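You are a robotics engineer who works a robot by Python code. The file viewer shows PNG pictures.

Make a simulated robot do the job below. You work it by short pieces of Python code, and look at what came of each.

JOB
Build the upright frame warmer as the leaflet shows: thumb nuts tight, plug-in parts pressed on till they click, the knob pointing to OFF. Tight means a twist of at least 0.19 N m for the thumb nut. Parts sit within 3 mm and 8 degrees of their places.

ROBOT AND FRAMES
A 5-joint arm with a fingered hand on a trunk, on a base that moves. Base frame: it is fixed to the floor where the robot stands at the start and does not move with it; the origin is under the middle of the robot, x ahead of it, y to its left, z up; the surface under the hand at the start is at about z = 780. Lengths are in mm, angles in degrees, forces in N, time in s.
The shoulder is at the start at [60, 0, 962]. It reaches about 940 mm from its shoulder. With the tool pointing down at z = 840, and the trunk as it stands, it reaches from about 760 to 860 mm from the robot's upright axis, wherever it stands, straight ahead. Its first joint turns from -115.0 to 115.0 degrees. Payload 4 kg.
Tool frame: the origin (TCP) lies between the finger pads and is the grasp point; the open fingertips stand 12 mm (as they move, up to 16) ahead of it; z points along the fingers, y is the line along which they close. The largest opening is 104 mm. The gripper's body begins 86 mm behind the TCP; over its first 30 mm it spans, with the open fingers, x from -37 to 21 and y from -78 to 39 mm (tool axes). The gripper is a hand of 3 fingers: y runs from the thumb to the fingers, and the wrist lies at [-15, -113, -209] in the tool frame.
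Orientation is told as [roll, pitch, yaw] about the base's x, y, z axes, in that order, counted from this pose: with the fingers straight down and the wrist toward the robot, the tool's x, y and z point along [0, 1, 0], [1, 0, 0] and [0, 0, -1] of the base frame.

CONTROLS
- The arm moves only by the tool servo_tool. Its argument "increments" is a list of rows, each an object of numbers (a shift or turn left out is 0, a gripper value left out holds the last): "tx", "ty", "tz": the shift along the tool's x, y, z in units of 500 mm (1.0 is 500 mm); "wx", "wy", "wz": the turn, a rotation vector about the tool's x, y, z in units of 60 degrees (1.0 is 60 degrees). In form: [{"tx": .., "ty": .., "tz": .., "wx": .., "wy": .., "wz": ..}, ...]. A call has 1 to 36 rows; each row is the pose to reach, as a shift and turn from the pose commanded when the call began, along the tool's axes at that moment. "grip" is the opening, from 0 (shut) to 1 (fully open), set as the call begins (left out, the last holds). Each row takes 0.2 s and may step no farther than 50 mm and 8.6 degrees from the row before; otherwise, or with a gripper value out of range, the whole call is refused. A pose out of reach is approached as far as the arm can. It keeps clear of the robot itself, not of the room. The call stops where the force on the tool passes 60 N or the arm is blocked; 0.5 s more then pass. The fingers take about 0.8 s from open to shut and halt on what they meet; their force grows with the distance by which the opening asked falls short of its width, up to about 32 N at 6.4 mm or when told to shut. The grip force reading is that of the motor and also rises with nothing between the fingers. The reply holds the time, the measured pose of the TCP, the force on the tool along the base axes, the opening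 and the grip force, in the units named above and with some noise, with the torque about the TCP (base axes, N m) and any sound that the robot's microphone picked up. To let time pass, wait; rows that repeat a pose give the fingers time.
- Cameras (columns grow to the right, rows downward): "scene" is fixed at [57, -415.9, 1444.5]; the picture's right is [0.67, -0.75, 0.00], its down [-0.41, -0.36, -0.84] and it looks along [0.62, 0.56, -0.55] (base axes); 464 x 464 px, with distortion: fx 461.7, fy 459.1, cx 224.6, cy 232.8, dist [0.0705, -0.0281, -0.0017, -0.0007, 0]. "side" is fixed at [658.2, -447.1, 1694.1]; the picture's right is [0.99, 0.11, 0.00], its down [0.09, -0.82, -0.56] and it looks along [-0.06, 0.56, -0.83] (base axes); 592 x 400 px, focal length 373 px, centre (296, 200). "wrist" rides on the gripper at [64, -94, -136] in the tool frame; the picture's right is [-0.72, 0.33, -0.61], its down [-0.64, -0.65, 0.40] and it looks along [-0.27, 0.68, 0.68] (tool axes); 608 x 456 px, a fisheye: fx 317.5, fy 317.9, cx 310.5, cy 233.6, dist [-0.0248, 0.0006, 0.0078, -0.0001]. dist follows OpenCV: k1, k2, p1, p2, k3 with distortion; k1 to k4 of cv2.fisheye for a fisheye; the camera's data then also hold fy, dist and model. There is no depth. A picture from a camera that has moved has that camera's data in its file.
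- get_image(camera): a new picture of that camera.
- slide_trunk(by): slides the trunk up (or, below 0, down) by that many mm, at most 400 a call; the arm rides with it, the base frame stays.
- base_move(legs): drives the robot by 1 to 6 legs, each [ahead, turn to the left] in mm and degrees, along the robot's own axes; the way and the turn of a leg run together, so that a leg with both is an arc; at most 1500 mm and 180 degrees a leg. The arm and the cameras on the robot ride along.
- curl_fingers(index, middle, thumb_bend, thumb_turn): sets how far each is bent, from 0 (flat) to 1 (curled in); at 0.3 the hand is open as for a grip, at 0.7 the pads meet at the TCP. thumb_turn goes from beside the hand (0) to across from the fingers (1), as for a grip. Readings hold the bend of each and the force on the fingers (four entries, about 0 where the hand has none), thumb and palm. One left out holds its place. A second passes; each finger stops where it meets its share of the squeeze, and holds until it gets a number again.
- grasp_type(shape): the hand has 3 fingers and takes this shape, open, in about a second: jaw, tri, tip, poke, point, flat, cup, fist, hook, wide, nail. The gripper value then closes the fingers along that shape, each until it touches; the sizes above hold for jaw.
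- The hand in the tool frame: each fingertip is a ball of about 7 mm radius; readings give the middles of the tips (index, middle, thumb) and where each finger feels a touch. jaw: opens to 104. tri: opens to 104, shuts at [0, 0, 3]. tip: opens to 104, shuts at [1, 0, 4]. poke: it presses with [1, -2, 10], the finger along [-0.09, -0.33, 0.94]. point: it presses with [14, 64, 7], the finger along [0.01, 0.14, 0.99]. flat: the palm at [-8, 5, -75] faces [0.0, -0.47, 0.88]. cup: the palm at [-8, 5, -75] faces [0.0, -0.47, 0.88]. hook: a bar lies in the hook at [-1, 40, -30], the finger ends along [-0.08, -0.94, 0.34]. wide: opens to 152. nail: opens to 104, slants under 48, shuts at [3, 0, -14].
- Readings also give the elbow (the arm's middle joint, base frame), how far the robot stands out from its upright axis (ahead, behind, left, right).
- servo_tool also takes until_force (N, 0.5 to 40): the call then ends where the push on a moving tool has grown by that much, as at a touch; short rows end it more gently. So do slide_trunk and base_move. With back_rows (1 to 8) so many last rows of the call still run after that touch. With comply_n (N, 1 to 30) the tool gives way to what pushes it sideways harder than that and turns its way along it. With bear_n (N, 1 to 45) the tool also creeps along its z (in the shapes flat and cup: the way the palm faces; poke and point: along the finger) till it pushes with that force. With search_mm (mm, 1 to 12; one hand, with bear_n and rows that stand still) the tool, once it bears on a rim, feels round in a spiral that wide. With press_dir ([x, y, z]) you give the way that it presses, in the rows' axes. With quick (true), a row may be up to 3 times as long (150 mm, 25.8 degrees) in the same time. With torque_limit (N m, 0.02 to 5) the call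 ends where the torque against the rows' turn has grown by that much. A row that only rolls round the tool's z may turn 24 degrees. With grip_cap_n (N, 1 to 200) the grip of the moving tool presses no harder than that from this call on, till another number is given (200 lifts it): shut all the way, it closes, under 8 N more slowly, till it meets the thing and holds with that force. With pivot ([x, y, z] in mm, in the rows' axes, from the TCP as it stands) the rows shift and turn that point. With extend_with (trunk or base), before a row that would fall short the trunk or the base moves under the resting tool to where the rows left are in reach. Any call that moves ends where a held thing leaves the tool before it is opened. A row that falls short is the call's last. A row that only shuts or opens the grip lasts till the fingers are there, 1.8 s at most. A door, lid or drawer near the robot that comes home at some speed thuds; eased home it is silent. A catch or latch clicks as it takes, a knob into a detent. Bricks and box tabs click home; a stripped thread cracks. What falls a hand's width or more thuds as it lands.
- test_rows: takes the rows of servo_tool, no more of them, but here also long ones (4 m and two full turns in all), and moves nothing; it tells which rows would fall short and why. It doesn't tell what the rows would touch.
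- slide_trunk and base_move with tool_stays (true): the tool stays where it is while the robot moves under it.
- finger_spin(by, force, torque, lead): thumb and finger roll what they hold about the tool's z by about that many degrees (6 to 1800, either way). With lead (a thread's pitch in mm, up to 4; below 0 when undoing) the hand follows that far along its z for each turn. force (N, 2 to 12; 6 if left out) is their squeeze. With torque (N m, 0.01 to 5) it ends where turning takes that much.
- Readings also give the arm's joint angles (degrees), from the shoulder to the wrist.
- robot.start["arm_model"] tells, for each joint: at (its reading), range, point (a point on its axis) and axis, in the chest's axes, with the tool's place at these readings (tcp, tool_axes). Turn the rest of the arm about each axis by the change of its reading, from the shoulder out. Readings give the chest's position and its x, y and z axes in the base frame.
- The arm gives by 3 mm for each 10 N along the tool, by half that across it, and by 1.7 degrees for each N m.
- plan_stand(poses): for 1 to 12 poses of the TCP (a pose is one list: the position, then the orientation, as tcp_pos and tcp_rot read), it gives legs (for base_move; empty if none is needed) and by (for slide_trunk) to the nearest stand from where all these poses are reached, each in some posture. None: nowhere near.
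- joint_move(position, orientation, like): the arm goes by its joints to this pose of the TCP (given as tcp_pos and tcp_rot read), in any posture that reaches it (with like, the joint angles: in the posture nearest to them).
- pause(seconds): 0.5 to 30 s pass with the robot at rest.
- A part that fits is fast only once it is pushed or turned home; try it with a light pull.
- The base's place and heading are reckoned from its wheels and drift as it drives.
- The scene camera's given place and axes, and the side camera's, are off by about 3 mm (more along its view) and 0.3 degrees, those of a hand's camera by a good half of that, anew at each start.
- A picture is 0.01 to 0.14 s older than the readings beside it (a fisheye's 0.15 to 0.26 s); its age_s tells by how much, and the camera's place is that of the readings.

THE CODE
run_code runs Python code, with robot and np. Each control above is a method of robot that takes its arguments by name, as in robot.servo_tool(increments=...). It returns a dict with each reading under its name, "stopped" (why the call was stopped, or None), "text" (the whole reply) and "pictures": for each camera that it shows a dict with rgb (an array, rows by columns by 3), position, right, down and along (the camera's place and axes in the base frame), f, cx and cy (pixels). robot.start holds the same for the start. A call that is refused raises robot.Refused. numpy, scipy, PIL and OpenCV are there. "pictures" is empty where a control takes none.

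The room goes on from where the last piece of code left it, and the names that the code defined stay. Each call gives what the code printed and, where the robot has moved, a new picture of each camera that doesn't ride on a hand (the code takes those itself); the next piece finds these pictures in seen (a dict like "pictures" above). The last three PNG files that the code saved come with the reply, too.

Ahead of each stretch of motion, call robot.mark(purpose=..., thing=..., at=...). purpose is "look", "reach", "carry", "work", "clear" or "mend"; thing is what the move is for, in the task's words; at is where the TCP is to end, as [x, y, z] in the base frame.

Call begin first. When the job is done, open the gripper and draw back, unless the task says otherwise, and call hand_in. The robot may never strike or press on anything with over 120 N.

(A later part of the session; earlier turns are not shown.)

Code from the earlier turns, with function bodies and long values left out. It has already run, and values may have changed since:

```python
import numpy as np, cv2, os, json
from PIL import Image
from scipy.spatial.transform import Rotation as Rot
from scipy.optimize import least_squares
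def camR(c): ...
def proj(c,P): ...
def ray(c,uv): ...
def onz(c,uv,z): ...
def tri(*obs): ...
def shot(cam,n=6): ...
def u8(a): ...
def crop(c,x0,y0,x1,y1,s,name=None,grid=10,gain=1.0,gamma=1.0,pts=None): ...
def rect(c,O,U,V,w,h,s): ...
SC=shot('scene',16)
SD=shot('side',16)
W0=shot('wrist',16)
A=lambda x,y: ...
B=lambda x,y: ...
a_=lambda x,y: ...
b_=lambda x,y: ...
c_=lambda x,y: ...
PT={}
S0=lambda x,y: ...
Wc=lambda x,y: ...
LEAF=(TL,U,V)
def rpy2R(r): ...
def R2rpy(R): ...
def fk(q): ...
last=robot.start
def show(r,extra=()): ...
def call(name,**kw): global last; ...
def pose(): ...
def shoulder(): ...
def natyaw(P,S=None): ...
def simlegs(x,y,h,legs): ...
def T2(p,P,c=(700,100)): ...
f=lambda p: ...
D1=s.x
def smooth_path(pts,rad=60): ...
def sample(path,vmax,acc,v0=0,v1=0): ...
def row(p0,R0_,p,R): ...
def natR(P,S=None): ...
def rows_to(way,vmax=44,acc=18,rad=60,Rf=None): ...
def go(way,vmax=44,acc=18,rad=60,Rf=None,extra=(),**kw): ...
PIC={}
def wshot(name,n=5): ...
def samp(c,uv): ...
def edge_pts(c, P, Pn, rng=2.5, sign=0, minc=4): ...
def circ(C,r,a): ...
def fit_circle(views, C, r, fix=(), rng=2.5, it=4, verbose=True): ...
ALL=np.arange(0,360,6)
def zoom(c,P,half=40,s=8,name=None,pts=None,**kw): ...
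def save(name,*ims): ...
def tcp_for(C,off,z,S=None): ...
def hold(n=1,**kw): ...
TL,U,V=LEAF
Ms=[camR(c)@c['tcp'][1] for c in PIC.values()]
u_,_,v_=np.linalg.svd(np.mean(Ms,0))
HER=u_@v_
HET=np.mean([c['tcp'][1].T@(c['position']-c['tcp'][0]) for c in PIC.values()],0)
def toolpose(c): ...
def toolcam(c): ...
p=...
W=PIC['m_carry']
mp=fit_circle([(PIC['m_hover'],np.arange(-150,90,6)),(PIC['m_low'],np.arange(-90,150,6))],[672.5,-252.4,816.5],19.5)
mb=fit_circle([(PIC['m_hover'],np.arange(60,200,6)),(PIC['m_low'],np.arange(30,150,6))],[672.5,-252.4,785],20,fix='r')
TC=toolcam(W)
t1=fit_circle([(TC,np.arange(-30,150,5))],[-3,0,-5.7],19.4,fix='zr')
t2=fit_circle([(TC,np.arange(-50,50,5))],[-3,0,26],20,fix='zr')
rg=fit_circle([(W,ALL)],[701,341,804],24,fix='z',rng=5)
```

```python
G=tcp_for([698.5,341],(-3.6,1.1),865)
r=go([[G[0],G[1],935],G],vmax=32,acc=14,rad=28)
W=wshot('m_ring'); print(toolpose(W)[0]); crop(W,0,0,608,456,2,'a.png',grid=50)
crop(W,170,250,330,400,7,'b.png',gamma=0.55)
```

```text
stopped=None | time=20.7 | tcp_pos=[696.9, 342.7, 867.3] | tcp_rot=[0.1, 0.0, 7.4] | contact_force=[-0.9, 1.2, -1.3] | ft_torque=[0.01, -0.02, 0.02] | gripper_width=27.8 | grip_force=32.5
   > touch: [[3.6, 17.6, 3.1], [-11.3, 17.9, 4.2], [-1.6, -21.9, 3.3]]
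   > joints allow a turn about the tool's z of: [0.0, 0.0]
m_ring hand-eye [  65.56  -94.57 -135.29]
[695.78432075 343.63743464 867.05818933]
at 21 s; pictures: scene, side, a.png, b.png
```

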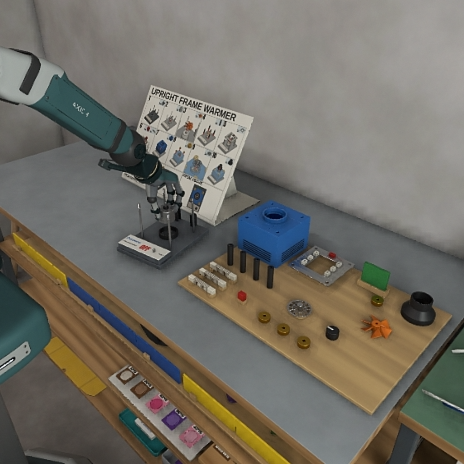

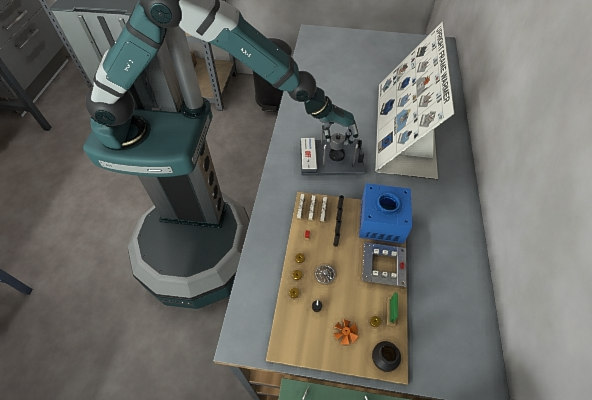

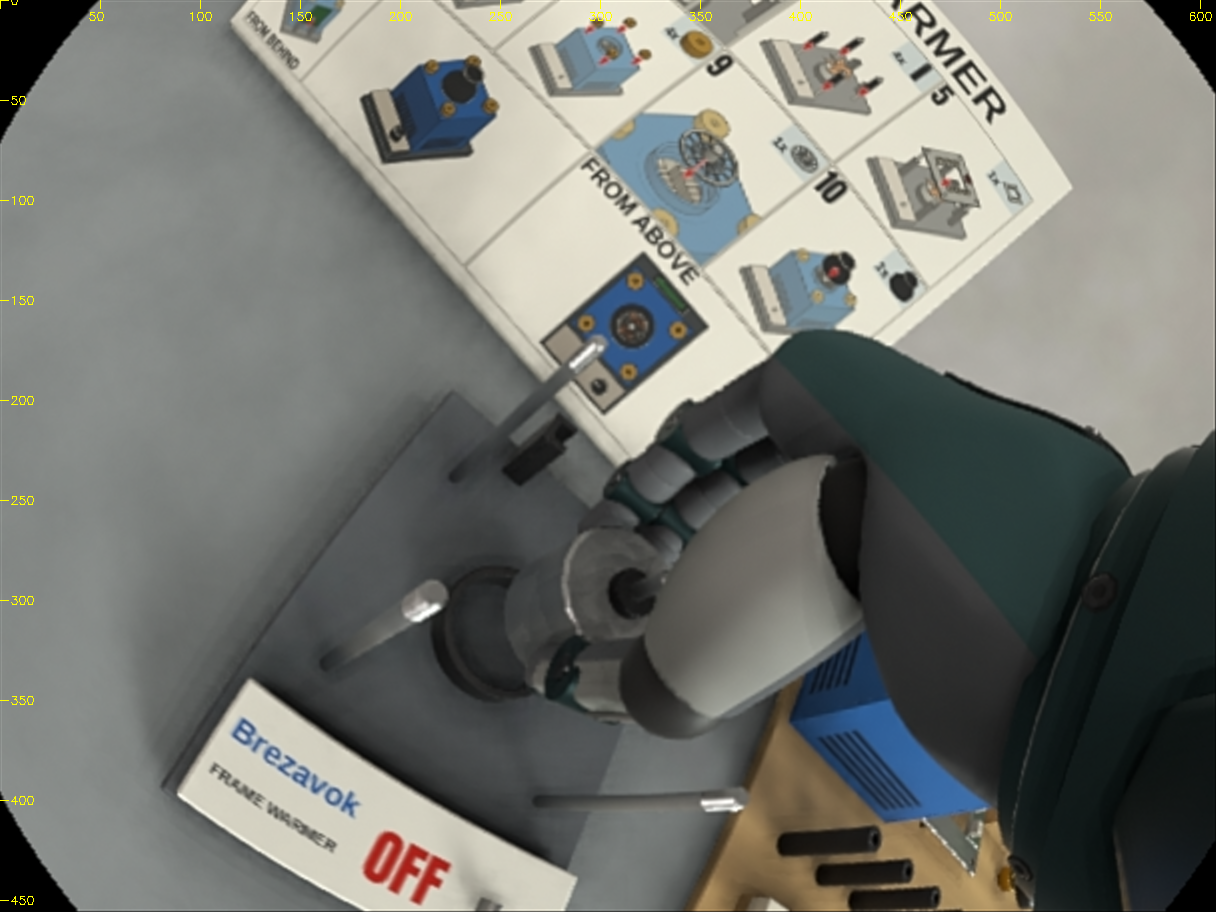

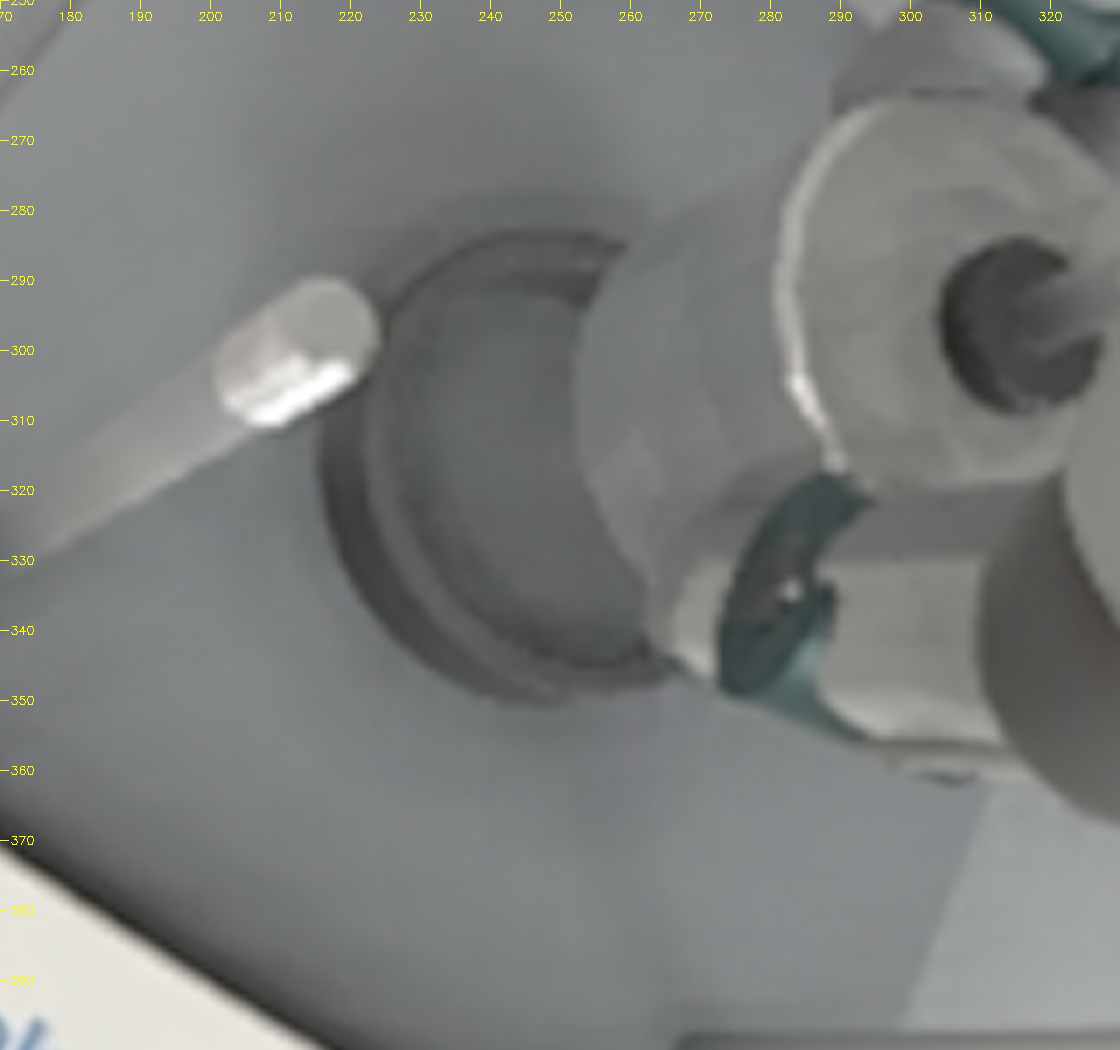

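```python
HAND=np.array([(388,165),(330,195),(295,230),(280,262),(245,285),(245,360),(300,370),(350,378),(430,325),(445,375),(495,410),(505,456),(608,456),(608,200),(480,178),(410,158)],np.float32)
HANDOPEN=np.array([(388,165),(330,190),(295,225),(295,255),(312,275),(310,315),(245,340),(228,400),(260,412),(305,402),(350,378),(430,325),(445,375),(495,410),(505,456),(608,456),(608,200),(480,178),(410,158)],np.float32)
def vis(c,uv,masks=()):
    H,Wd=c['rgb'].shape[:2]; ok=(uv[:,0]>4)&(uv[:,0]<Wd-5)&(uv[:,1]>4)&(uv[:,1]<H-5)
    if c.get('model')=='fisheye': ok&=np.hypot(uv[:,0]-310,uv[:,1]-233)<340
    for m in masks: ok&=np.array([cv2.pointPolygonTest(np.asarray(m,np.float32),(float(u),float(v)),False)<0 for u,v in uv])
    return ok
def seg(A,B,n,m=0.08):
    A=np.array(A,float);B=np.array(B,float); t=np.linspace(m,1-m,n)[:,None]; P=A+t*(B-A); return P,P+(B-A)/np.linalg.norm(B-A)*0.5
def arc(C,r,a): a=np.asarray(a,float); return circ(C,r,a),circ(C,r,a+1)
def cyl(cp,C,r,z0,z1,n):
    d=np.array(C[:2])-cp[:2]; L=np.linalg.norm(d); d=d/L; nn=np.array([-d[1],d[0]]); k=r/L; out=[]
    for s in (1,-1):
        q=np.array(C[:2])+r*(s*nn*np.sqrt(1-k*k)-d*k); out.append(seg([*q,z0],[*q,z1],n,0))
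    return out
def facing(cp,C):  # azimuth from C toward the camera
    return np.degrees(np.arctan2(cp[1]-C[1],cp[0]-C[0]))
def camadj(c,d):
    # small correction of a camera: shift (mm) and turn (deg) about the TCP or the camera
    e=dict(c); Q=Rot.from_rotvec(np.radians(d[3:6])).as_matrix(); piv=toolpose(c)[0] if c.get('model')=='fisheye' else np.asarray(c['position'])
    e['position']=piv+Q@(np.asarray(c['position'])-piv)+d[:3]
    for k in ('right','down','along'): e[k]=Q@np.asarray(c[k])
    return e
def frame(m):
    Rz=Rot.from_euler('xyz',[m.get('rx',0),m.get('ry',0),m['yaw']],degrees=True).as_matrix(); return np.array([m['X'],m['Y'],m['Z']]),Rz
def L2W(m,P): O,Rz=frame(m); return np.asarray(P,float)@Rz.T+O
def W2L(m,P): O,Rz=frame(m); return (np.asarray(P,float)-O)@Rz
def fit_model(model,m,free,views,rngs=(4,2.5,1.5,1.5),prior=None,verbose=True,minc=4,sig=0.3):
    # views: dicts cam, use (names of edges), masks, st, sr (prior of the camera's pose; 0 = fixed)
    m=dict(m); adj=[np.array(v.get('adj',np.zeros(6)),float) for v in views]; ia=[i for i,v in enumerate(views) if v.get('st',0)>0]
    def edges(m,v,c):
        E=model(m,W2L(m,c['position'])); use=v.get('use')
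        return [(k,L2W(m,e[0]),L2W(m,e[1]),e[2] if len(e)>2 else 0) for k,e in E.items() if (use is None or any(k.startswith(u) for u in use)) and not any(k.startswith(u) for u in v.get('skip',()))]
    for rng in rngs:
        obs=[]
        for v,d in zip(views,adj):
            c=camadj(v['cam'],d); o=[]
            for k,P,Pn,sg in edges(m,v,c):
                e,n,ok=edge_pts(c,P,Pn,rng*v.get('rs',1),sg,minc); ok&=vis(c,proj(c,P),v.get('masks',())); o.append((e,n,ok))
            obs.append(o)
        def unpack(x):
            mm=dict(m); mm.update(zip(free,x[:len(free)])); aa=list(adj)
            for j,i in enumerate(ia): aa[i]=x[len(free)+6*j:len(free)+6*j+6]
            return mm,aa
        def res(x,split=False):
            mm,aa=unpack(x); out=[]
            for v,d,o in zip(views,aa,obs):
                c=camadj(v['cam'],d); EE=edges(mm,v,c)
                uv=proj(c,np.concatenate([e[1] for e in EE])); e=np.concatenate([q[0] for q in o]); n=np.concatenate([q[1] for q in o]); ok=np.concatenate([q[2] for q in o])
                out.append((((uv-e)*n).sum(1))[ok])
            if split: return out
            r=np.concatenate(out)/sig; r=np.sign(r)*np.sqrt(np.log1p(r*r))*0.5
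            pr=[aa[i]/np.array([views[i]['st']]*3+[views[i]['sr']]*3) for i in ia]
            if prior: pr.append([(mm[k]-mu)/s for k,(mu,s) in prior.items()])
            return np.concatenate([r]+pr)
        s=least_squares(res,np.concatenate([[m[k] for k in free]]+[adj[i] for i in ia]),diff_step=None,x_scale=1.0,max_nfev=30)
        m,adj=unpack(s.x)
    if verbose:
        sd=np.sqrt(np.diag(np.linalg.pinv(s.jac.T@s.jac)))
        print({k:f"{m[k]:.2f}±{e:.2f}" for k,e in zip(free,sd)})
        for v,d,r in zip(views,adj,res(s.x,True)): print('  view n',len(r),'med',np.median(np.abs(r)).round(2) if len(r) else None,'adj',d.round(2))
    cams=[camadj(v['cam'],d) for v,d in zip(views,adj)]
    return m,cams
def mpts(model,m,c,use=None): 
    return L2W(m,np.concatenate([e[0] for k,e in model(m,W2L(m,c['position'])).items() if use is None or any(k.startswith(u) for u in use)]))
RODS={'FL':(-1,1),'BL':(1,1),'FR':(-1,-1),'BR':(1,-1)}
def base_model(m,cp):
    E={}; z=m['pz']; c=[(m['px0'],m['py'],z),(m['px1'],m['py'],z),(m['px1'],-m['py'],z),(m['px0'],-m['py'],z)]
    for i,n in enumerate((8,18,8,18)): E['panel%d'%i]=(*seg(c[i],c[(i+1)%4],n),-1)
    for k,(sx,sy) in RODS.items():
        C=(sx*m['a'],sy*m['b'])
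        for j,e in enumerate(cyl(cp,C,m['rr'],8,m['h']-14,8)): E[f'rod{k}{j}']=e
        for j,e in enumerate(cyl(cp,C,m['rr'],m['h']-7,m['h']-1,3)): E[f'tip{k}{j}']=e
        E[f'tip{k}c']=arc([*C,m['h']],m['rr'],facing(cp,C)+180+np.arange(-50,51,25))
    f=facing(cp,(0,0))
    E['ring_t']=arc([0,0,m['rh']],m['Ro'],f+180+np.arange(-80,81,10)); E['ring_b']=arc([0,0,0],m['Ro'],f+np.arange(-80,81,10))
    E['ring_i']=arc([0,0,0],m['Ri'],f+180+np.arange(-60,61,10))
    E['sideL']=seg((-60,m['by'],0),(m['bx'],m['by'],0),10); E['sideR']=seg((-60,-m['by'],0),(m['bx'],-m['by'],0),10); E['back']=seg((m['bx'],m['by'],0),(m['bx'],-m['by'],0),12)
    return E
Wa,Wb=PIC['m_carry'],PIC['m_ring']
ca=lambda x,y:(20+x/4.5,150+y/4.5); h2=lambda x,y:(x/2,y/2)
for k,a,b in [('pBL',ca(139,689),h2(250,678)),('pFL',ca(26,886),h2(178,794)),('pBR',ca(721,1063),h2(577,881)),('tFL',ca(269,493),(217,298)),('tBL',ca(613,65),h2(598,344)),('tFR',ca(827,870),h2(738,798)),('bFL',ca(276,675),h2(327,662)),('bBL',ca(510,326),h2(456,475)),('bFR',ca(661,917),h2(539,802)),('cBL',ca(517,165),h2(452,391))]:
    P,e=tri((Wa,a),(Wb,b)); print(k,P.round(1),W2L(dict(X=698.5,Y=341,Z=793,yaw=7.5),P).round(1),e)
```

```text
pBL [624.  396.6 810.5] [-66.6  64.9  17.5] [array([-0.,  0.]), array([-0.,  0.])]
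pFL [582.2 390.7 812.3] [-108.8   64.5   19.3] [array([ 0.2, -0.3]), array([-0.4,  0.5])]
pBR [639.9 269.1 808.2] [-67.5 -63.6  15.2] [array([-0.2,  0.7]), array([ 0.3, -0.7])]
tFL [648.9 381.5 892.3] [-43.8  46.7  99.3] [array([-0.2,  1.3]), array([ 0.4, -2. ])]
tBL [740.2 393.7 891.1] [48.2 46.8 98.1] [array([0.1, 0.9]), array([-0. , -1.2])]
tFR [661.6 289.9 889.7] [-43.3 -45.9  96.7] [array([-0.1,  0.3]), array([ 0.1, -0.3])]
bFL [648.2 381.3 794.9] [-44.6  46.6   1.9] [array([ 0.3, -1.1]), array([-0.5,  1.5])]
bBL [739.4 393.4 795.7] [47.4 46.6  2.7] [array([-0. , -0.2]), array([-0.1,  0.3])]
bFR [660.1 291.8 795.6] [-44.5 -43.8   2.6] [array([-0.1,  0.3]), array([ 0.1, -0.3])]
cBL [772.8 421.3 790.3] [84.1 69.9 -2.7] [array([0. , 0.5]), array([-0. , -0.6])]
at 21 s; pictures: none, as the robot has not moved
```

```python
BM=dict(X=700,Y=341.7,Z=793,yaw=7.6,a=46,b=45.3,h=98.5,rr=2.6,px0=-111,px1=-68.5,py=64,pz=17,Ro=24.5,Ri=21,rh=10,bx=82.5,by=69)
Di=D1
def fixedcam(c):   # fixed camera carried into this stand's frame
    e=dict(c); Q=Rot.from_euler('z',D1[2],degrees=True).as_matrix(); e['position']=T2(D1,c['position'])
    for k in ('right','down','along'): e[k]=Q@np.asarray(c[k])
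    return e
SC1,SD1,W01=fixedcam(SC),fixedcam(SD),fixedcam(W0)
views=[dict(cam=Wa,masks=[HAND],st=0.7,sr=0.12,skip=['tipBR']),dict(cam=Wb,masks=[HAND],st=0.7,sr=0.12,skip=['rodBR','tipBR','tipBL','panel2','panel3']),
       dict(cam=SC1,st=6,sr=0.4,use=['panel','side','back'],rs=0.8,adj=[-1,5,0,0,0,0]),dict(cam=SD1,st=6,sr=0.4,use=['panel','side'],rs=0.8,adj=[-1,5,0,0,0,0]),dict(cam=W01,st=6,sr=0.4,masks=[HANDOPEN],use=['panel','side','back','rodFL','rodBL'],adj=[-1,5,0,0,0,0])]
BM,cams=fit_model(base_model,BM,list(BM),views,prior={'a':(46,0.25),'b':(45,0.25),'Z':(793,1.5)})
crop(cams[0],20,150,270,440,4.5,'a.png',gamma=0.6,pts=mpts(base_model,BM,cams[0]))
crop(cams[1],70,160,390,456,4,'b.png',gamma=0.6,pts=mpts(base_model,BM,cams[1]))
```

```text
{'X': '700.31±0.59', 'Y': '342.03±0.51', 'Z': '793.02±0.89', 'yaw': '7.48±0.09', 'a': '45.93±0.16', 'b': '45.54±0.15', 'h': '99.14±0.67', 'rr': '2.77±0.06', 'px0': '-111.51±0.36', 'px1': '-68.05±0.26', 'py': '64.35±0.22', 'pz': '15.30±0.63', 'Ro': '24.56±0.21', 'Ri': '21.52±0.32', 'rh': '14.04±1.23', 'bx': '80.89±0.57', 'by': '69.41±0.25'}
  view n 197 med 0.15 adj [-0.1  -0.05 -0.12 -0.08 -0.01 -0.02]
  view n 109 med 0.15 adj [ 0.07 -0.13  0.16 -0.02  0.01  0.02]
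  view n 81 med 0.08 adj [ 3.01  5.63 -0.44 -0.06 -0.    0.17]
  view n 72 med 0.13 adj [-0.29  4.82 -1.58 -0.   -0.04  0.06]
  view n 65 med 0.09 adj [-0.22  2.23 -0.84 -0.09  0.01  0.05]
at 21 s; pictures: a.png, b.png
```

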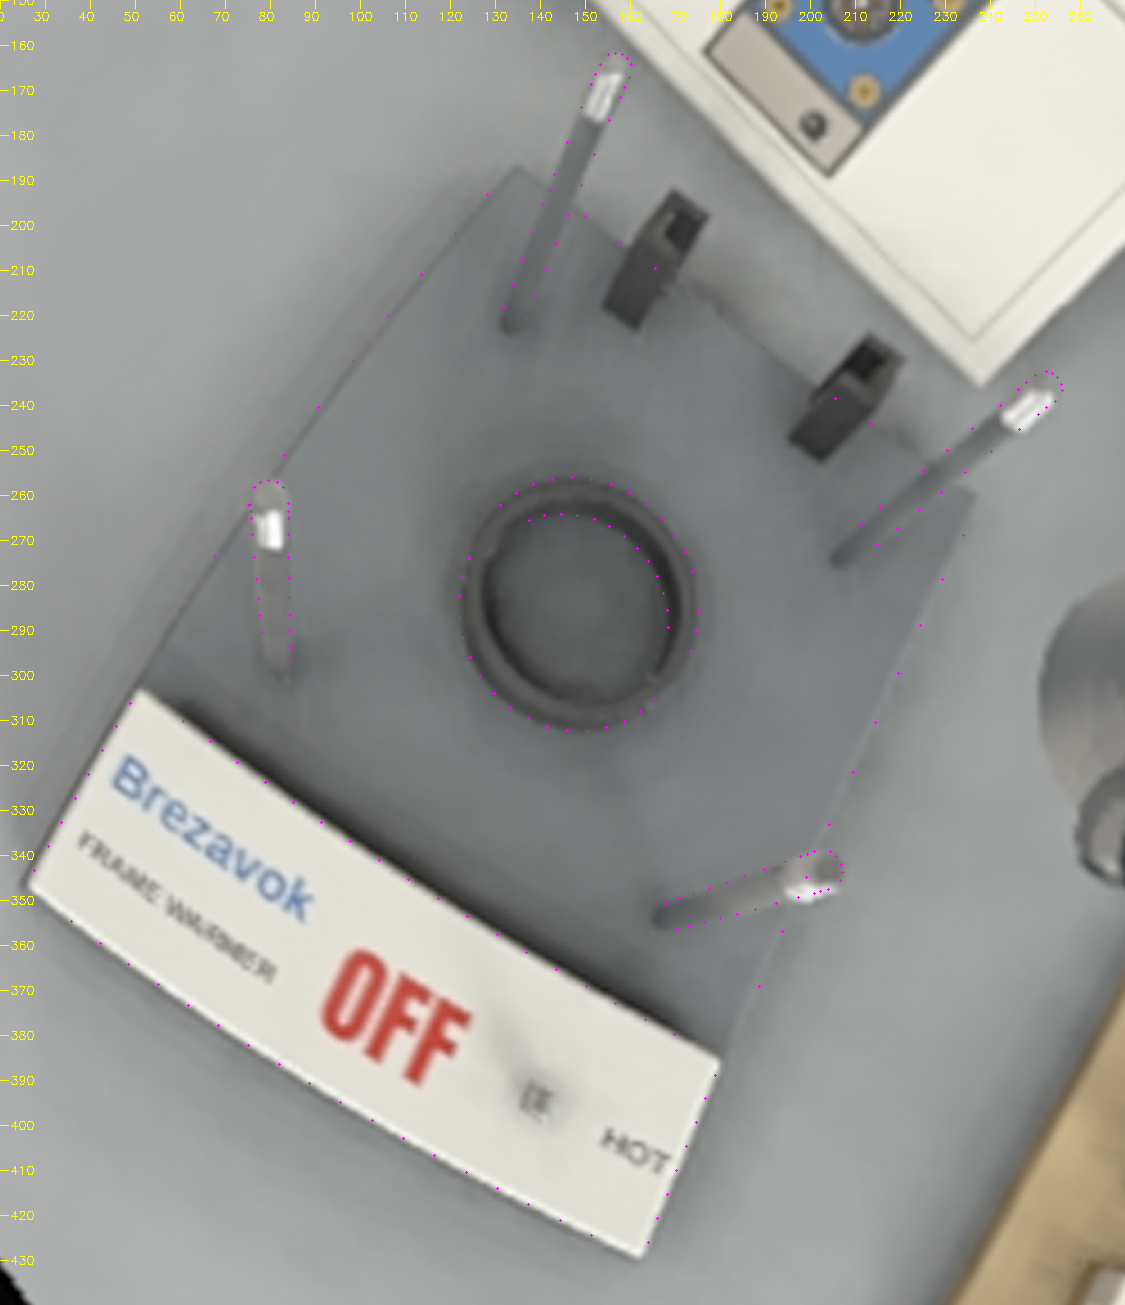

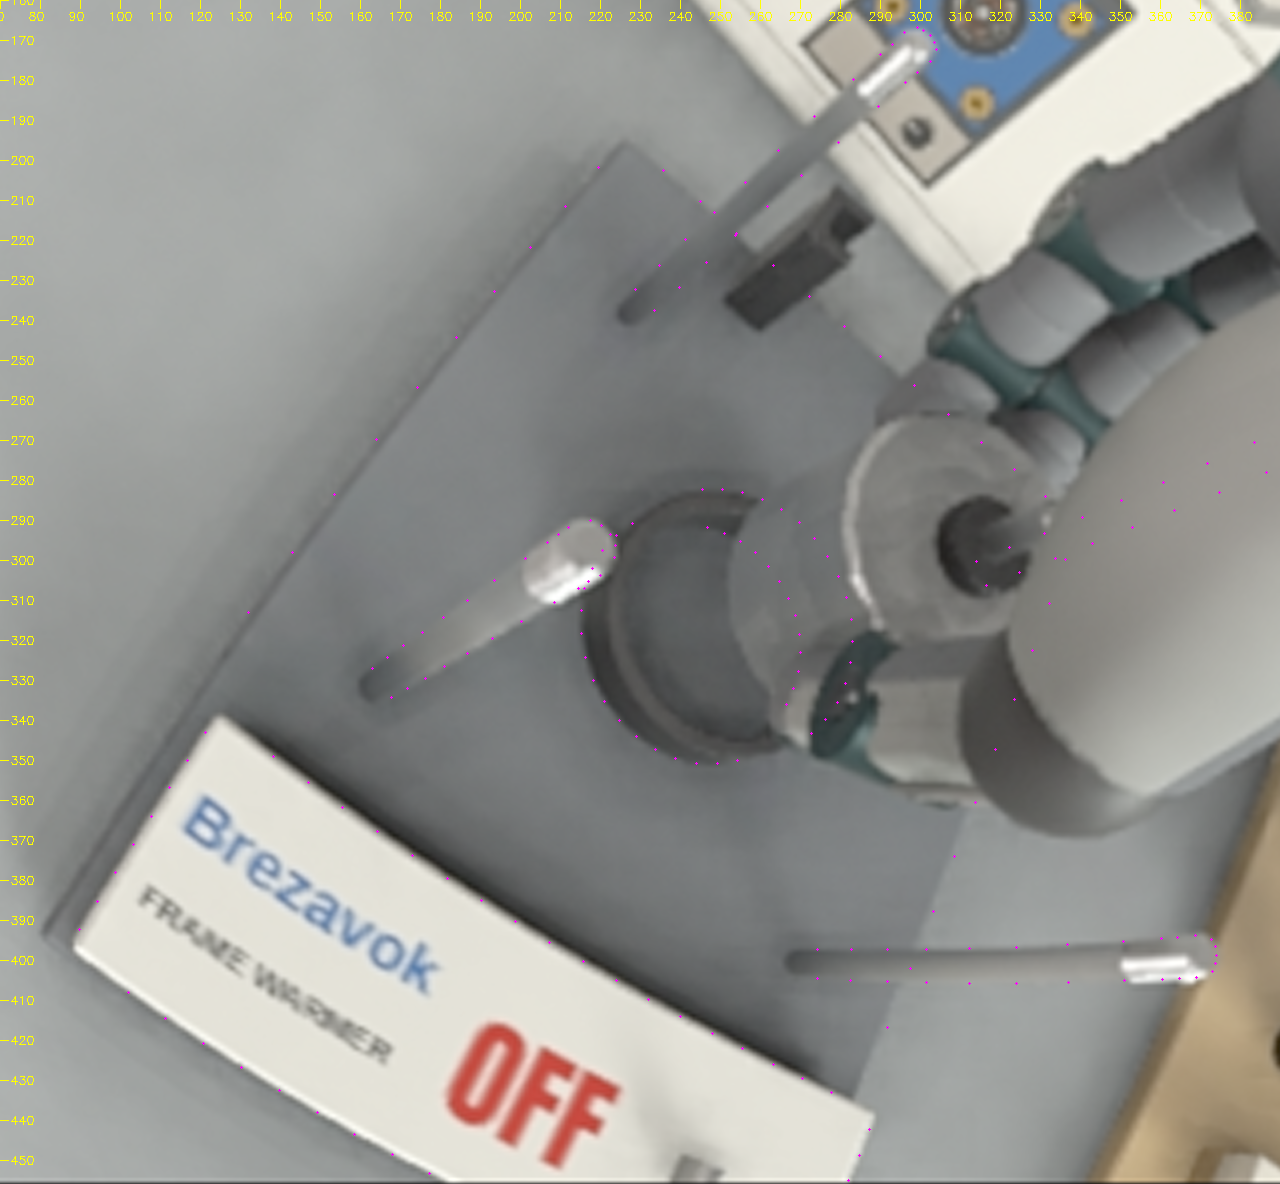

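```python
TC=toolcam(Wb)
t1=fit_circle([(TC,np.arange(-30,130,5))],[-4.5,0.5,-5.7],19.4,fix='zr')
t2=fit_circle([(TC,np.arange(-50,50,5))],[-4,0,26],20,fix='zr')
def delta_to(c,off,target):
    # shift of the tool that brings the held point 'off' (tool frame) onto 'target', with the hand's natural pose there
    p,R=toolpose(c); pm,Rm=c['tcp']
    d=np.asarray(target,float)-(p+R@np.asarray(off,float))
    for _ in range(3):
        Rn=natR(pm+d)@Rm.T@R
        d=np.asarray(target,float)-(p+Rn@np.asarray(off,float))
    return d
off=np.array([(t1[0]+t2[0])/2,(t1[1]+t2[1])/2,26]); print(off)
d=delta_to(Wb,off,[BM['X'],BM['Y'],BM['Z']+18]); print(d)
p,_=pose(); G=p+d
r=go([[G[0],G[1],G[2]+12],G],vmax=20,acc=10,rad=10)
def down(dist,step=4,**kw):
    n=int(np.ceil(abs(dist)/step)); rows=[dict(tz=dist*(i+1)/n/500) for i in range(n)]
    r=call('servo_tool',increments=rows,**kw); show(r); return r
W=wshot('m_pre'); p,R=toolpose(W); print('motor bottom',p+R@off)
save('a.png',zoom(W,[BM['X'],BM['Y'],805],60,8,pts=np.r_[circ([BM['X'],BM['Y'],807],21,ALL),circ(p+R@off,20,ALL)],gamma=0.6))
```

```text
circle [-3.53  1.61 -5.7  19.4 ] n 28 med 0.25
circle [-4.05  1.02 26.   20.  ] n 17 med 0.14
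[-3.78731307  1.31706646 26.        ]
[  2.77089479   1.95860792 -30.02860457]
stopped=None | time=22.0 | tcp_pos=[699.5, 346.0, 836.0] | tcp_rot=[0.2, 0.1, 7.4] | contact_force=[0.4, -0.3, -2.2] | ft_torque=[0.01, -0.01, 0.03] | gripper_width=27.8 | grip_force=32.3
   > touch: [[2.6, 16.8, 3.3], [-11.4, 17.4, 4.3], [-1.9, -21.7, 2.7]]
   > joints allow a turn about the tool's z of: [0.0, 0.0]
m_pre hand-eye [  63.62  -92.78 -137.32]
motor bottom [702.36512745 341.72819521 811.93423764]
at 22 s; pictures: scene, side, a.png
```

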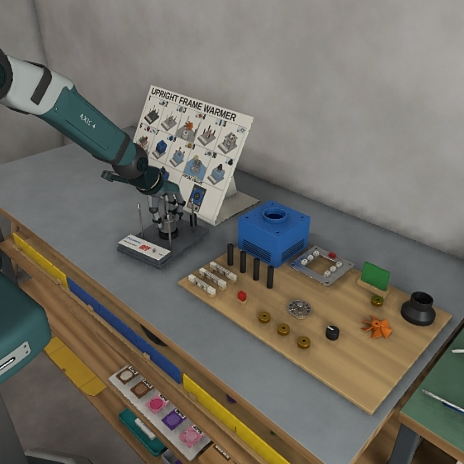

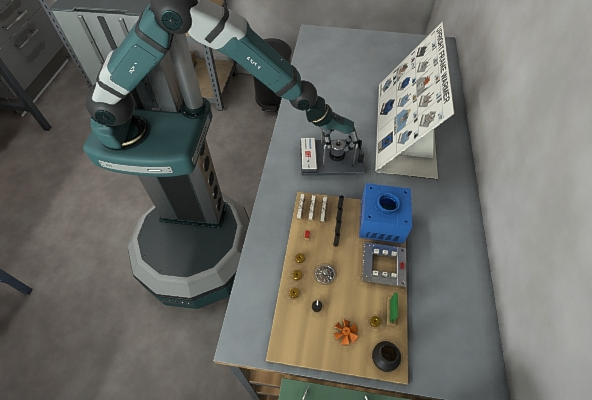

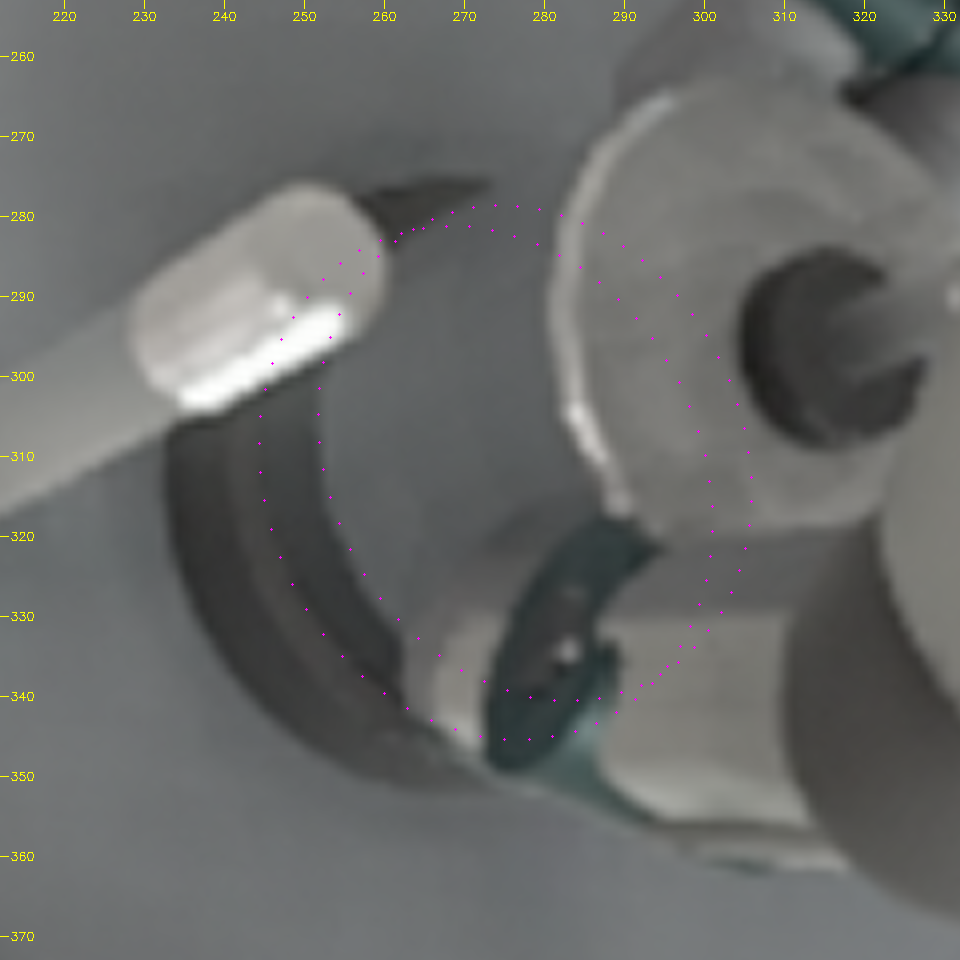

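```python
print(toolpose(W)[0],R2rpy(toolpose(W)[1]))
_,cc=fit_model(base_model,BM,[],[dict(cam=W,masks=[HAND],st=2,sr=0.3,skip=['rodBR','tipBR','tipBL','panel2','panel3','ring_i','ring_t'])])
p,R=toolpose(cc[0]); print(p,R2rpy(R),'motor bottom',p+R@off)
crop(cc[0],70,130,450,456,3.3,'b.png',gamma=0.6,pts=mpts(base_model,BM,cc[0]))
```

```text
[700.63389935 345.21973079 837.95135571] [0.22590217 0.10580608 7.37031625]
{}
  view n 106 med 0.14 adj [-1.3   0.46 -1.04  0.02  0.08  0.07]
[699.32967855 345.67843308 836.91603814] [0.25540745 0.17884167 7.44246734] motor bottom [701.03067494 342.19806795 810.8954295 ]
at 22 s; pictures: b.png
```

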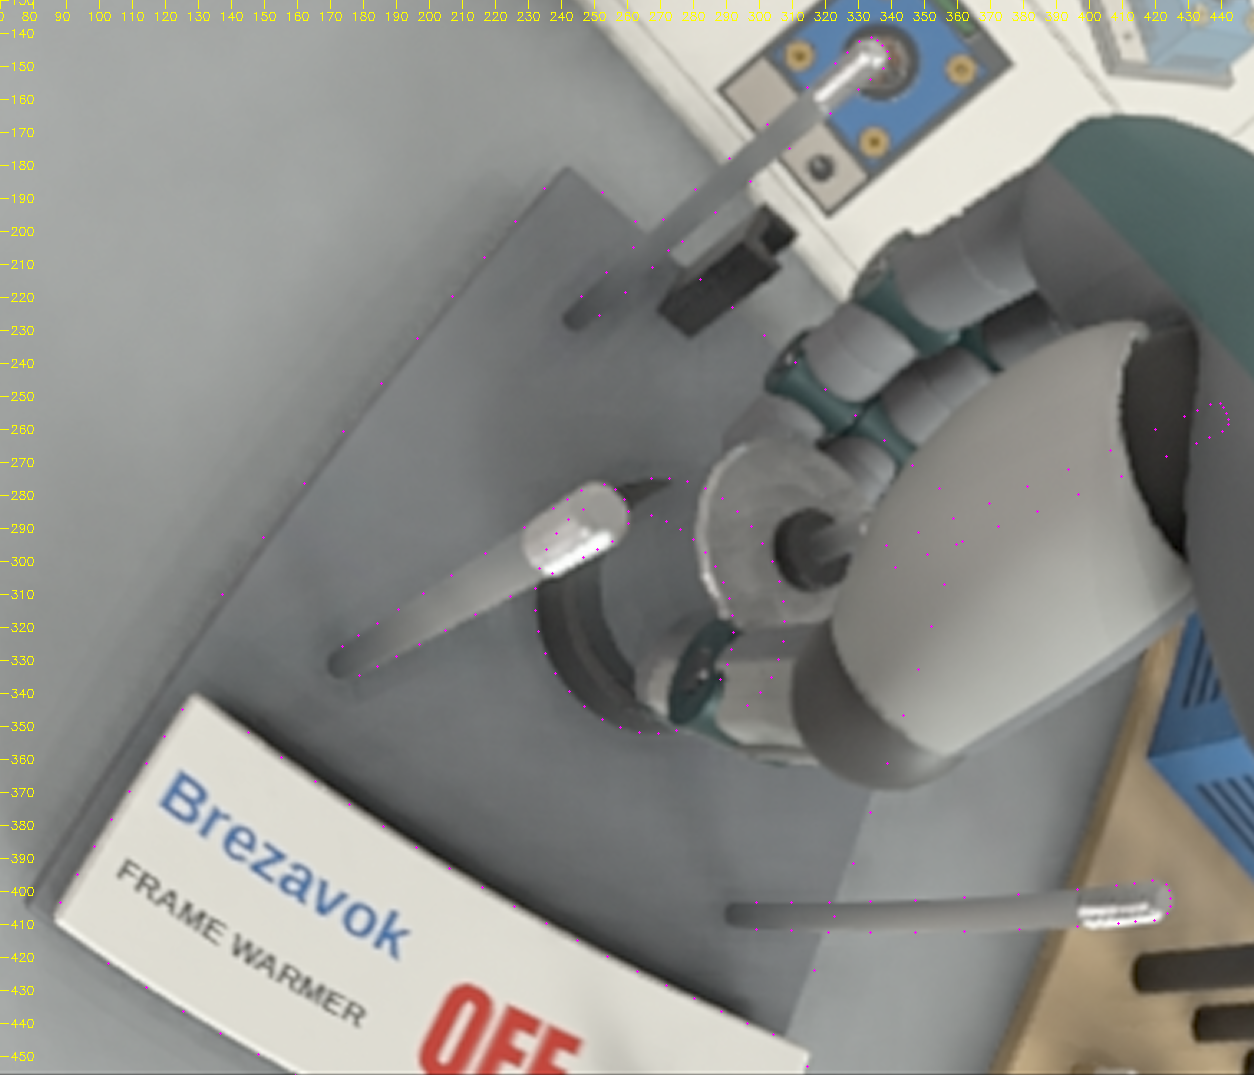

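```python
def rel(pts,**kw):
    # rows at given world offsets from the pose now commanded, orientation kept
    _,R=pose(); rows=[]
    for d in pts:
        t=R.T@np.asarray(d,float)/500; rows.append(dict(tx=float(t[0]),ty=float(t[1]),tz=float(t[2])))
    ex=kw.pop('extra',())
    r=call('servo_tool',increments=rows,**kw); show(r,ex); return r
def lower(dist,step=4,dxy=(0,0),**kw):
    n=int(np.ceil(abs(dist)/step)); return rel([[dxy[0],dxy[1],-dist*(i+1)/n] for i in range(n)],**kw)
robot.mark(purpose='work',thing='motor',at=[699,346,819])
r=lower(24,3,(-0.7,-0.2),until_force=10)
W=wshot('m_in'); crop(W,180,220,380,400,5,'a.png',gamma=0.6)
```

```text
stopped=stopped in row 6: the force on the tool changed by as much as was asked; the commanded pose now lies on the row's line, as far along as the tool got | time=23.7 | tcp_pos=[699.4, 346.0, 828.2] | tcp_rot=[0.2, 0.1, 7.4] | contact_force=[-0.1, 0.7, 2.3] | ft_torque=[0.0, 0.04, -0.03] | gripper_width=28.4 | grip_force=31.5
   > touch: [[2.9, 17.1, 3.3], [-10.4, 17.9, 3.8], [-2.0, -22.0, 2.8]]
   > joints allow a turn about the tool's z of: [0.0, 0.0]
   > stopped in row 6: the force on the tool changed by as much as was asked; the commanded pose now lies on the row's line, as far along as the tool got
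m_in hand-eye [  64.59  -93.25 -135.91]
at 24 s; pictures: scene, side, a.png
```

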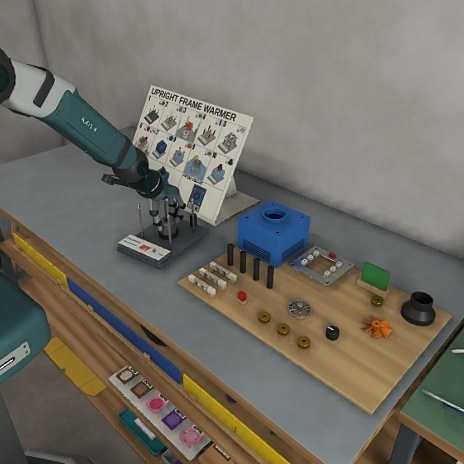

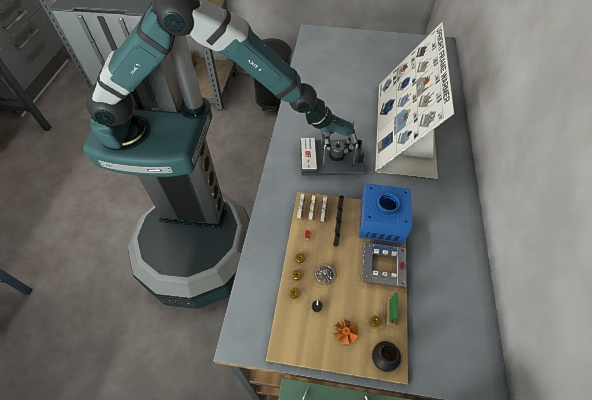

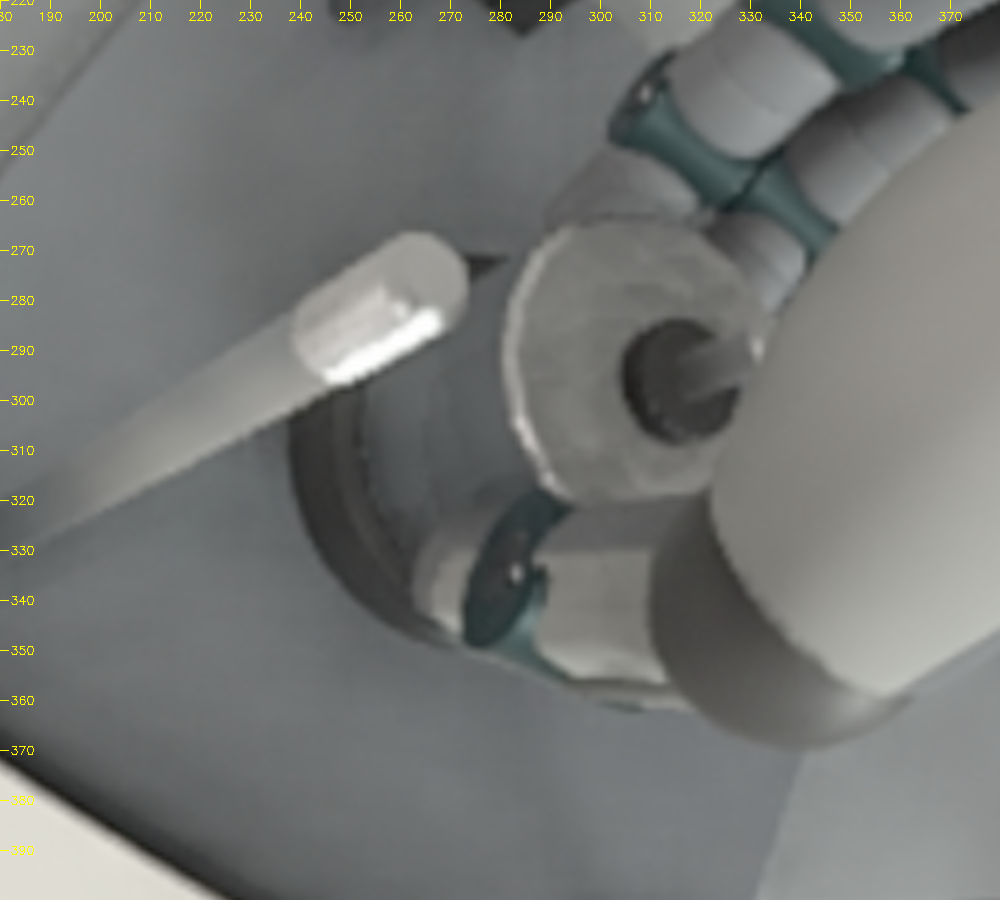

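```python
r=call('servo_tool',increments=[dict(tx=0.0)]*3,bear_n=14,search_mm=3); show(r)
W=wshot('m_in2'); crop(W,180,220,380,400,5,'a.png',gamma=0.6)
```

```text
stopped=stopped in row 3: it sank and bears again, or is held from two sides; the commanded pose is now the measured one | time=31.9 | tcp_pos=[702.0, 347.7, 817.2] | tcp_rot=[-0.2, -3.1, 8.1] | contact_force=[-1.4, 0.8, 0.6] | ft_torque=[-0.05, 0.12, 0.0] | gripper_width=29.3 | grip_force=32.3
   > mean force: [0.95, 0.85, 4.41]
   > touch: [[2.2, 16.9, 2.7], [-8.8, 17.5, 2.5], [-0.6, -22.9, 3.2]]
   > out of reach, approached as far as the arm can: row 3 (row 3: the arm can't take that pose from this posture; short by 0.0 mm and 0.0 degrees)
   > joints allow a turn about the tool's z of: [0.0, 0.0]
   > the tool went since the first touch: [1.5, 1.9, -11.0]
   > stopped in row 3: it sank and bears again, or is held from two sides; the commanded pose is now the measured one
m_in2 hand-eye [  63.92  -94.62 -136.34]
at 32 s; pictures: scene, side, a.png
```

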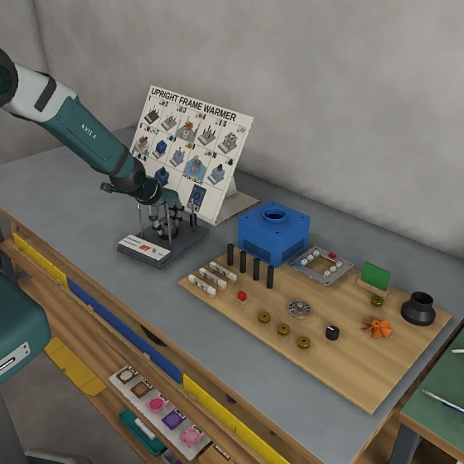

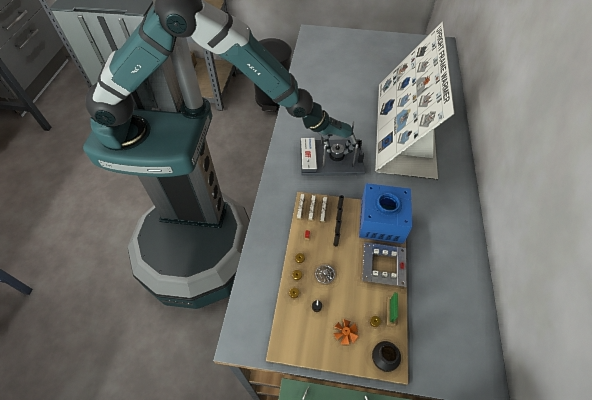

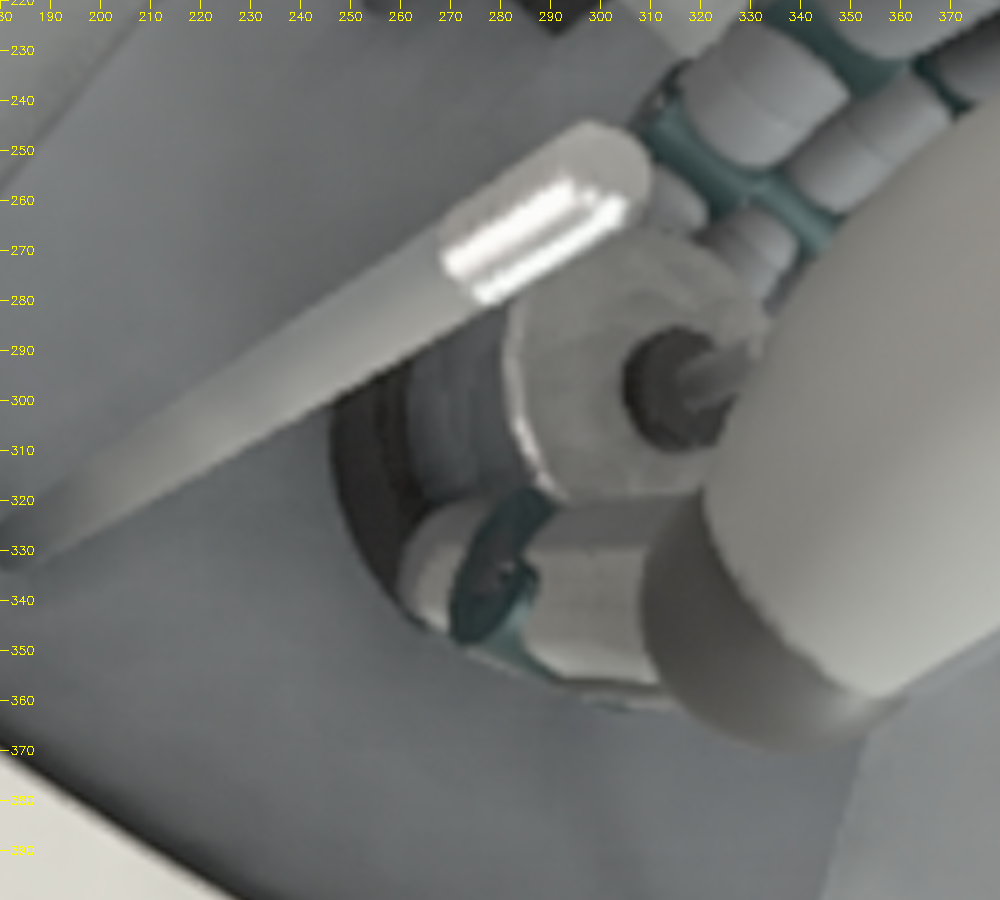

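```python
print(last['text'])
W=PIC['m_in2']
def reg(W,st=1.5,sr=0.25,skip=(),masks=None,use=None,rngs=(4,2.5,1.5,1.5),model=None,adj=None):
    v=dict(cam=W,masks=masks if masks is not None else [HAND],st=st,sr=sr,skip=list(skip),use=use)
    if adj is not None: v['adj']=adj
    _,cc=fit_model(model or base_model,BM,[],[v],rngs=rngs); p,R=toolpose(cc[0]); print('  tool',p.round(2),R2rpy(R).round(2)); return cc[0]
Wr=reg(W,skip=['rodBR','tipBR','tipBL','panel2','panel3','ring_i','ring_t'])
SCn=shot('scene',4); SDn=shot('side',4)
def flow(c0,c1,box):
    x0,y0,x1,y1=box; a=np.asarray(c0['rgb'],np.float32).mean(2)[y0:y1,x0:x1]; b=np.asarray(c1['rgb'],np.float32).mean(2)[y0:y1,x0:x1]
    cc,M=cv2.findTransformECC(a,b,np.eye(2,3,dtype=np.float32),cv2.MOTION_EUCLIDEAN,(3,100,1e-6),None,1)
    ctr=np.array([(x1-x0)/2,(y1-y0)/2,1]); return round(cc,3),(M@ctr-ctr[:2]).round(2),round(float(np.degrees(np.arctan2(M[1,0],M[0,0]))),2)
print(flow(SC,SCn,(114,236,168,270)),flow(SD,SDn,(297,134,318,176)))
top=[BM['X'],BM['Y'],824.5]
mt=fit_circle([(Wr,np.r_[np.arange(110,170,5),np.arange(-30,20,5)])],top,19.4,fix='zr')
save('a.png',zoom(Wr,top,60,8,pts=np.r_[circ(top,19.4,ALL),circ([BM['X'],BM['Y'],803],20,ALL),circ([BM['X'],BM['Y'],793],24.5,ALL)],gamma=0.6),zoom(SCn,PT['ring'],25,14,gamma=0.7))
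```

```text
time: 31.9
tcp_pos: [702.0, 347.7, 817.2]
tcp_rot: [-0.2, -3.1, 8.1]
contact_force: [-1.4, 0.8, 0.6]
mean force: [0.95, 0.85, 4.41]
ft_torque: [-0.05, 0.12, 0.0]
gripper_width: 29.3
grip_force: 32.3
shape: jaw
bend: [0.61, 0.6, 0.55, 1.0]
finger forces: [22.0, 16.1, 0.1, 0.0, 31.7, 0.0]
fingertips: [[3.7, 20.2, 2.9], [-10.2, 20.8, 3.0], [1.1, -26.6, 2.9]]
touch: [[2.2, 16.9, 2.7], [-8.8, 17.5, 2.5], [-0.6, -22.9, 3.2]]
joint angles: [-98.4, 38.9, 0.0, 102.2, 0.0, -1.4, -0.3]
elbow: [330.0, 282.1, 1273.4]
out of reach, approached as far as the arm can: row 3 (row 3: the arm can't take that pose from this posture; short by 0.0 mm and 0.0 degrees)
joints allow a turn about the tool's z of: [0.0, 0.0]
the tool went since the first touch: [1.5, 1.9, -11.0]
trunk travel left (down, up): [-546.0, 444.0]
robot x, y, heading: [86.6, 308.3, -90.6]
stands out: [286.0, 286.0, 670.0, 326.0]
chest position: [89.8, 308.2, 1031.7]
chest axes: [[-0.0097, -1.0, -0.0001], [1.0, -0.0097, 0.0002], [-0.0002, -0.0001, 1.0]]
stopped in row 3: it sank and bears again, or is held from two sides; the commanded pose is now the measured one
{}
  view n 90 med 0.15 adj [-1.17 -0.03 -0.45  0.    0.16 -0.02]
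  tool [700.48 347.06 818.  ] [-0.2  -3.09  8.15]
(0.998, array([-0.02,  0.02]), 0.1) (0.997, array([-0.01, -0.02]), 0.04)
circle [701.87 344.88 824.5   19.4 ] n 16 med 0.58
at 32 s; pictures: a.png
```

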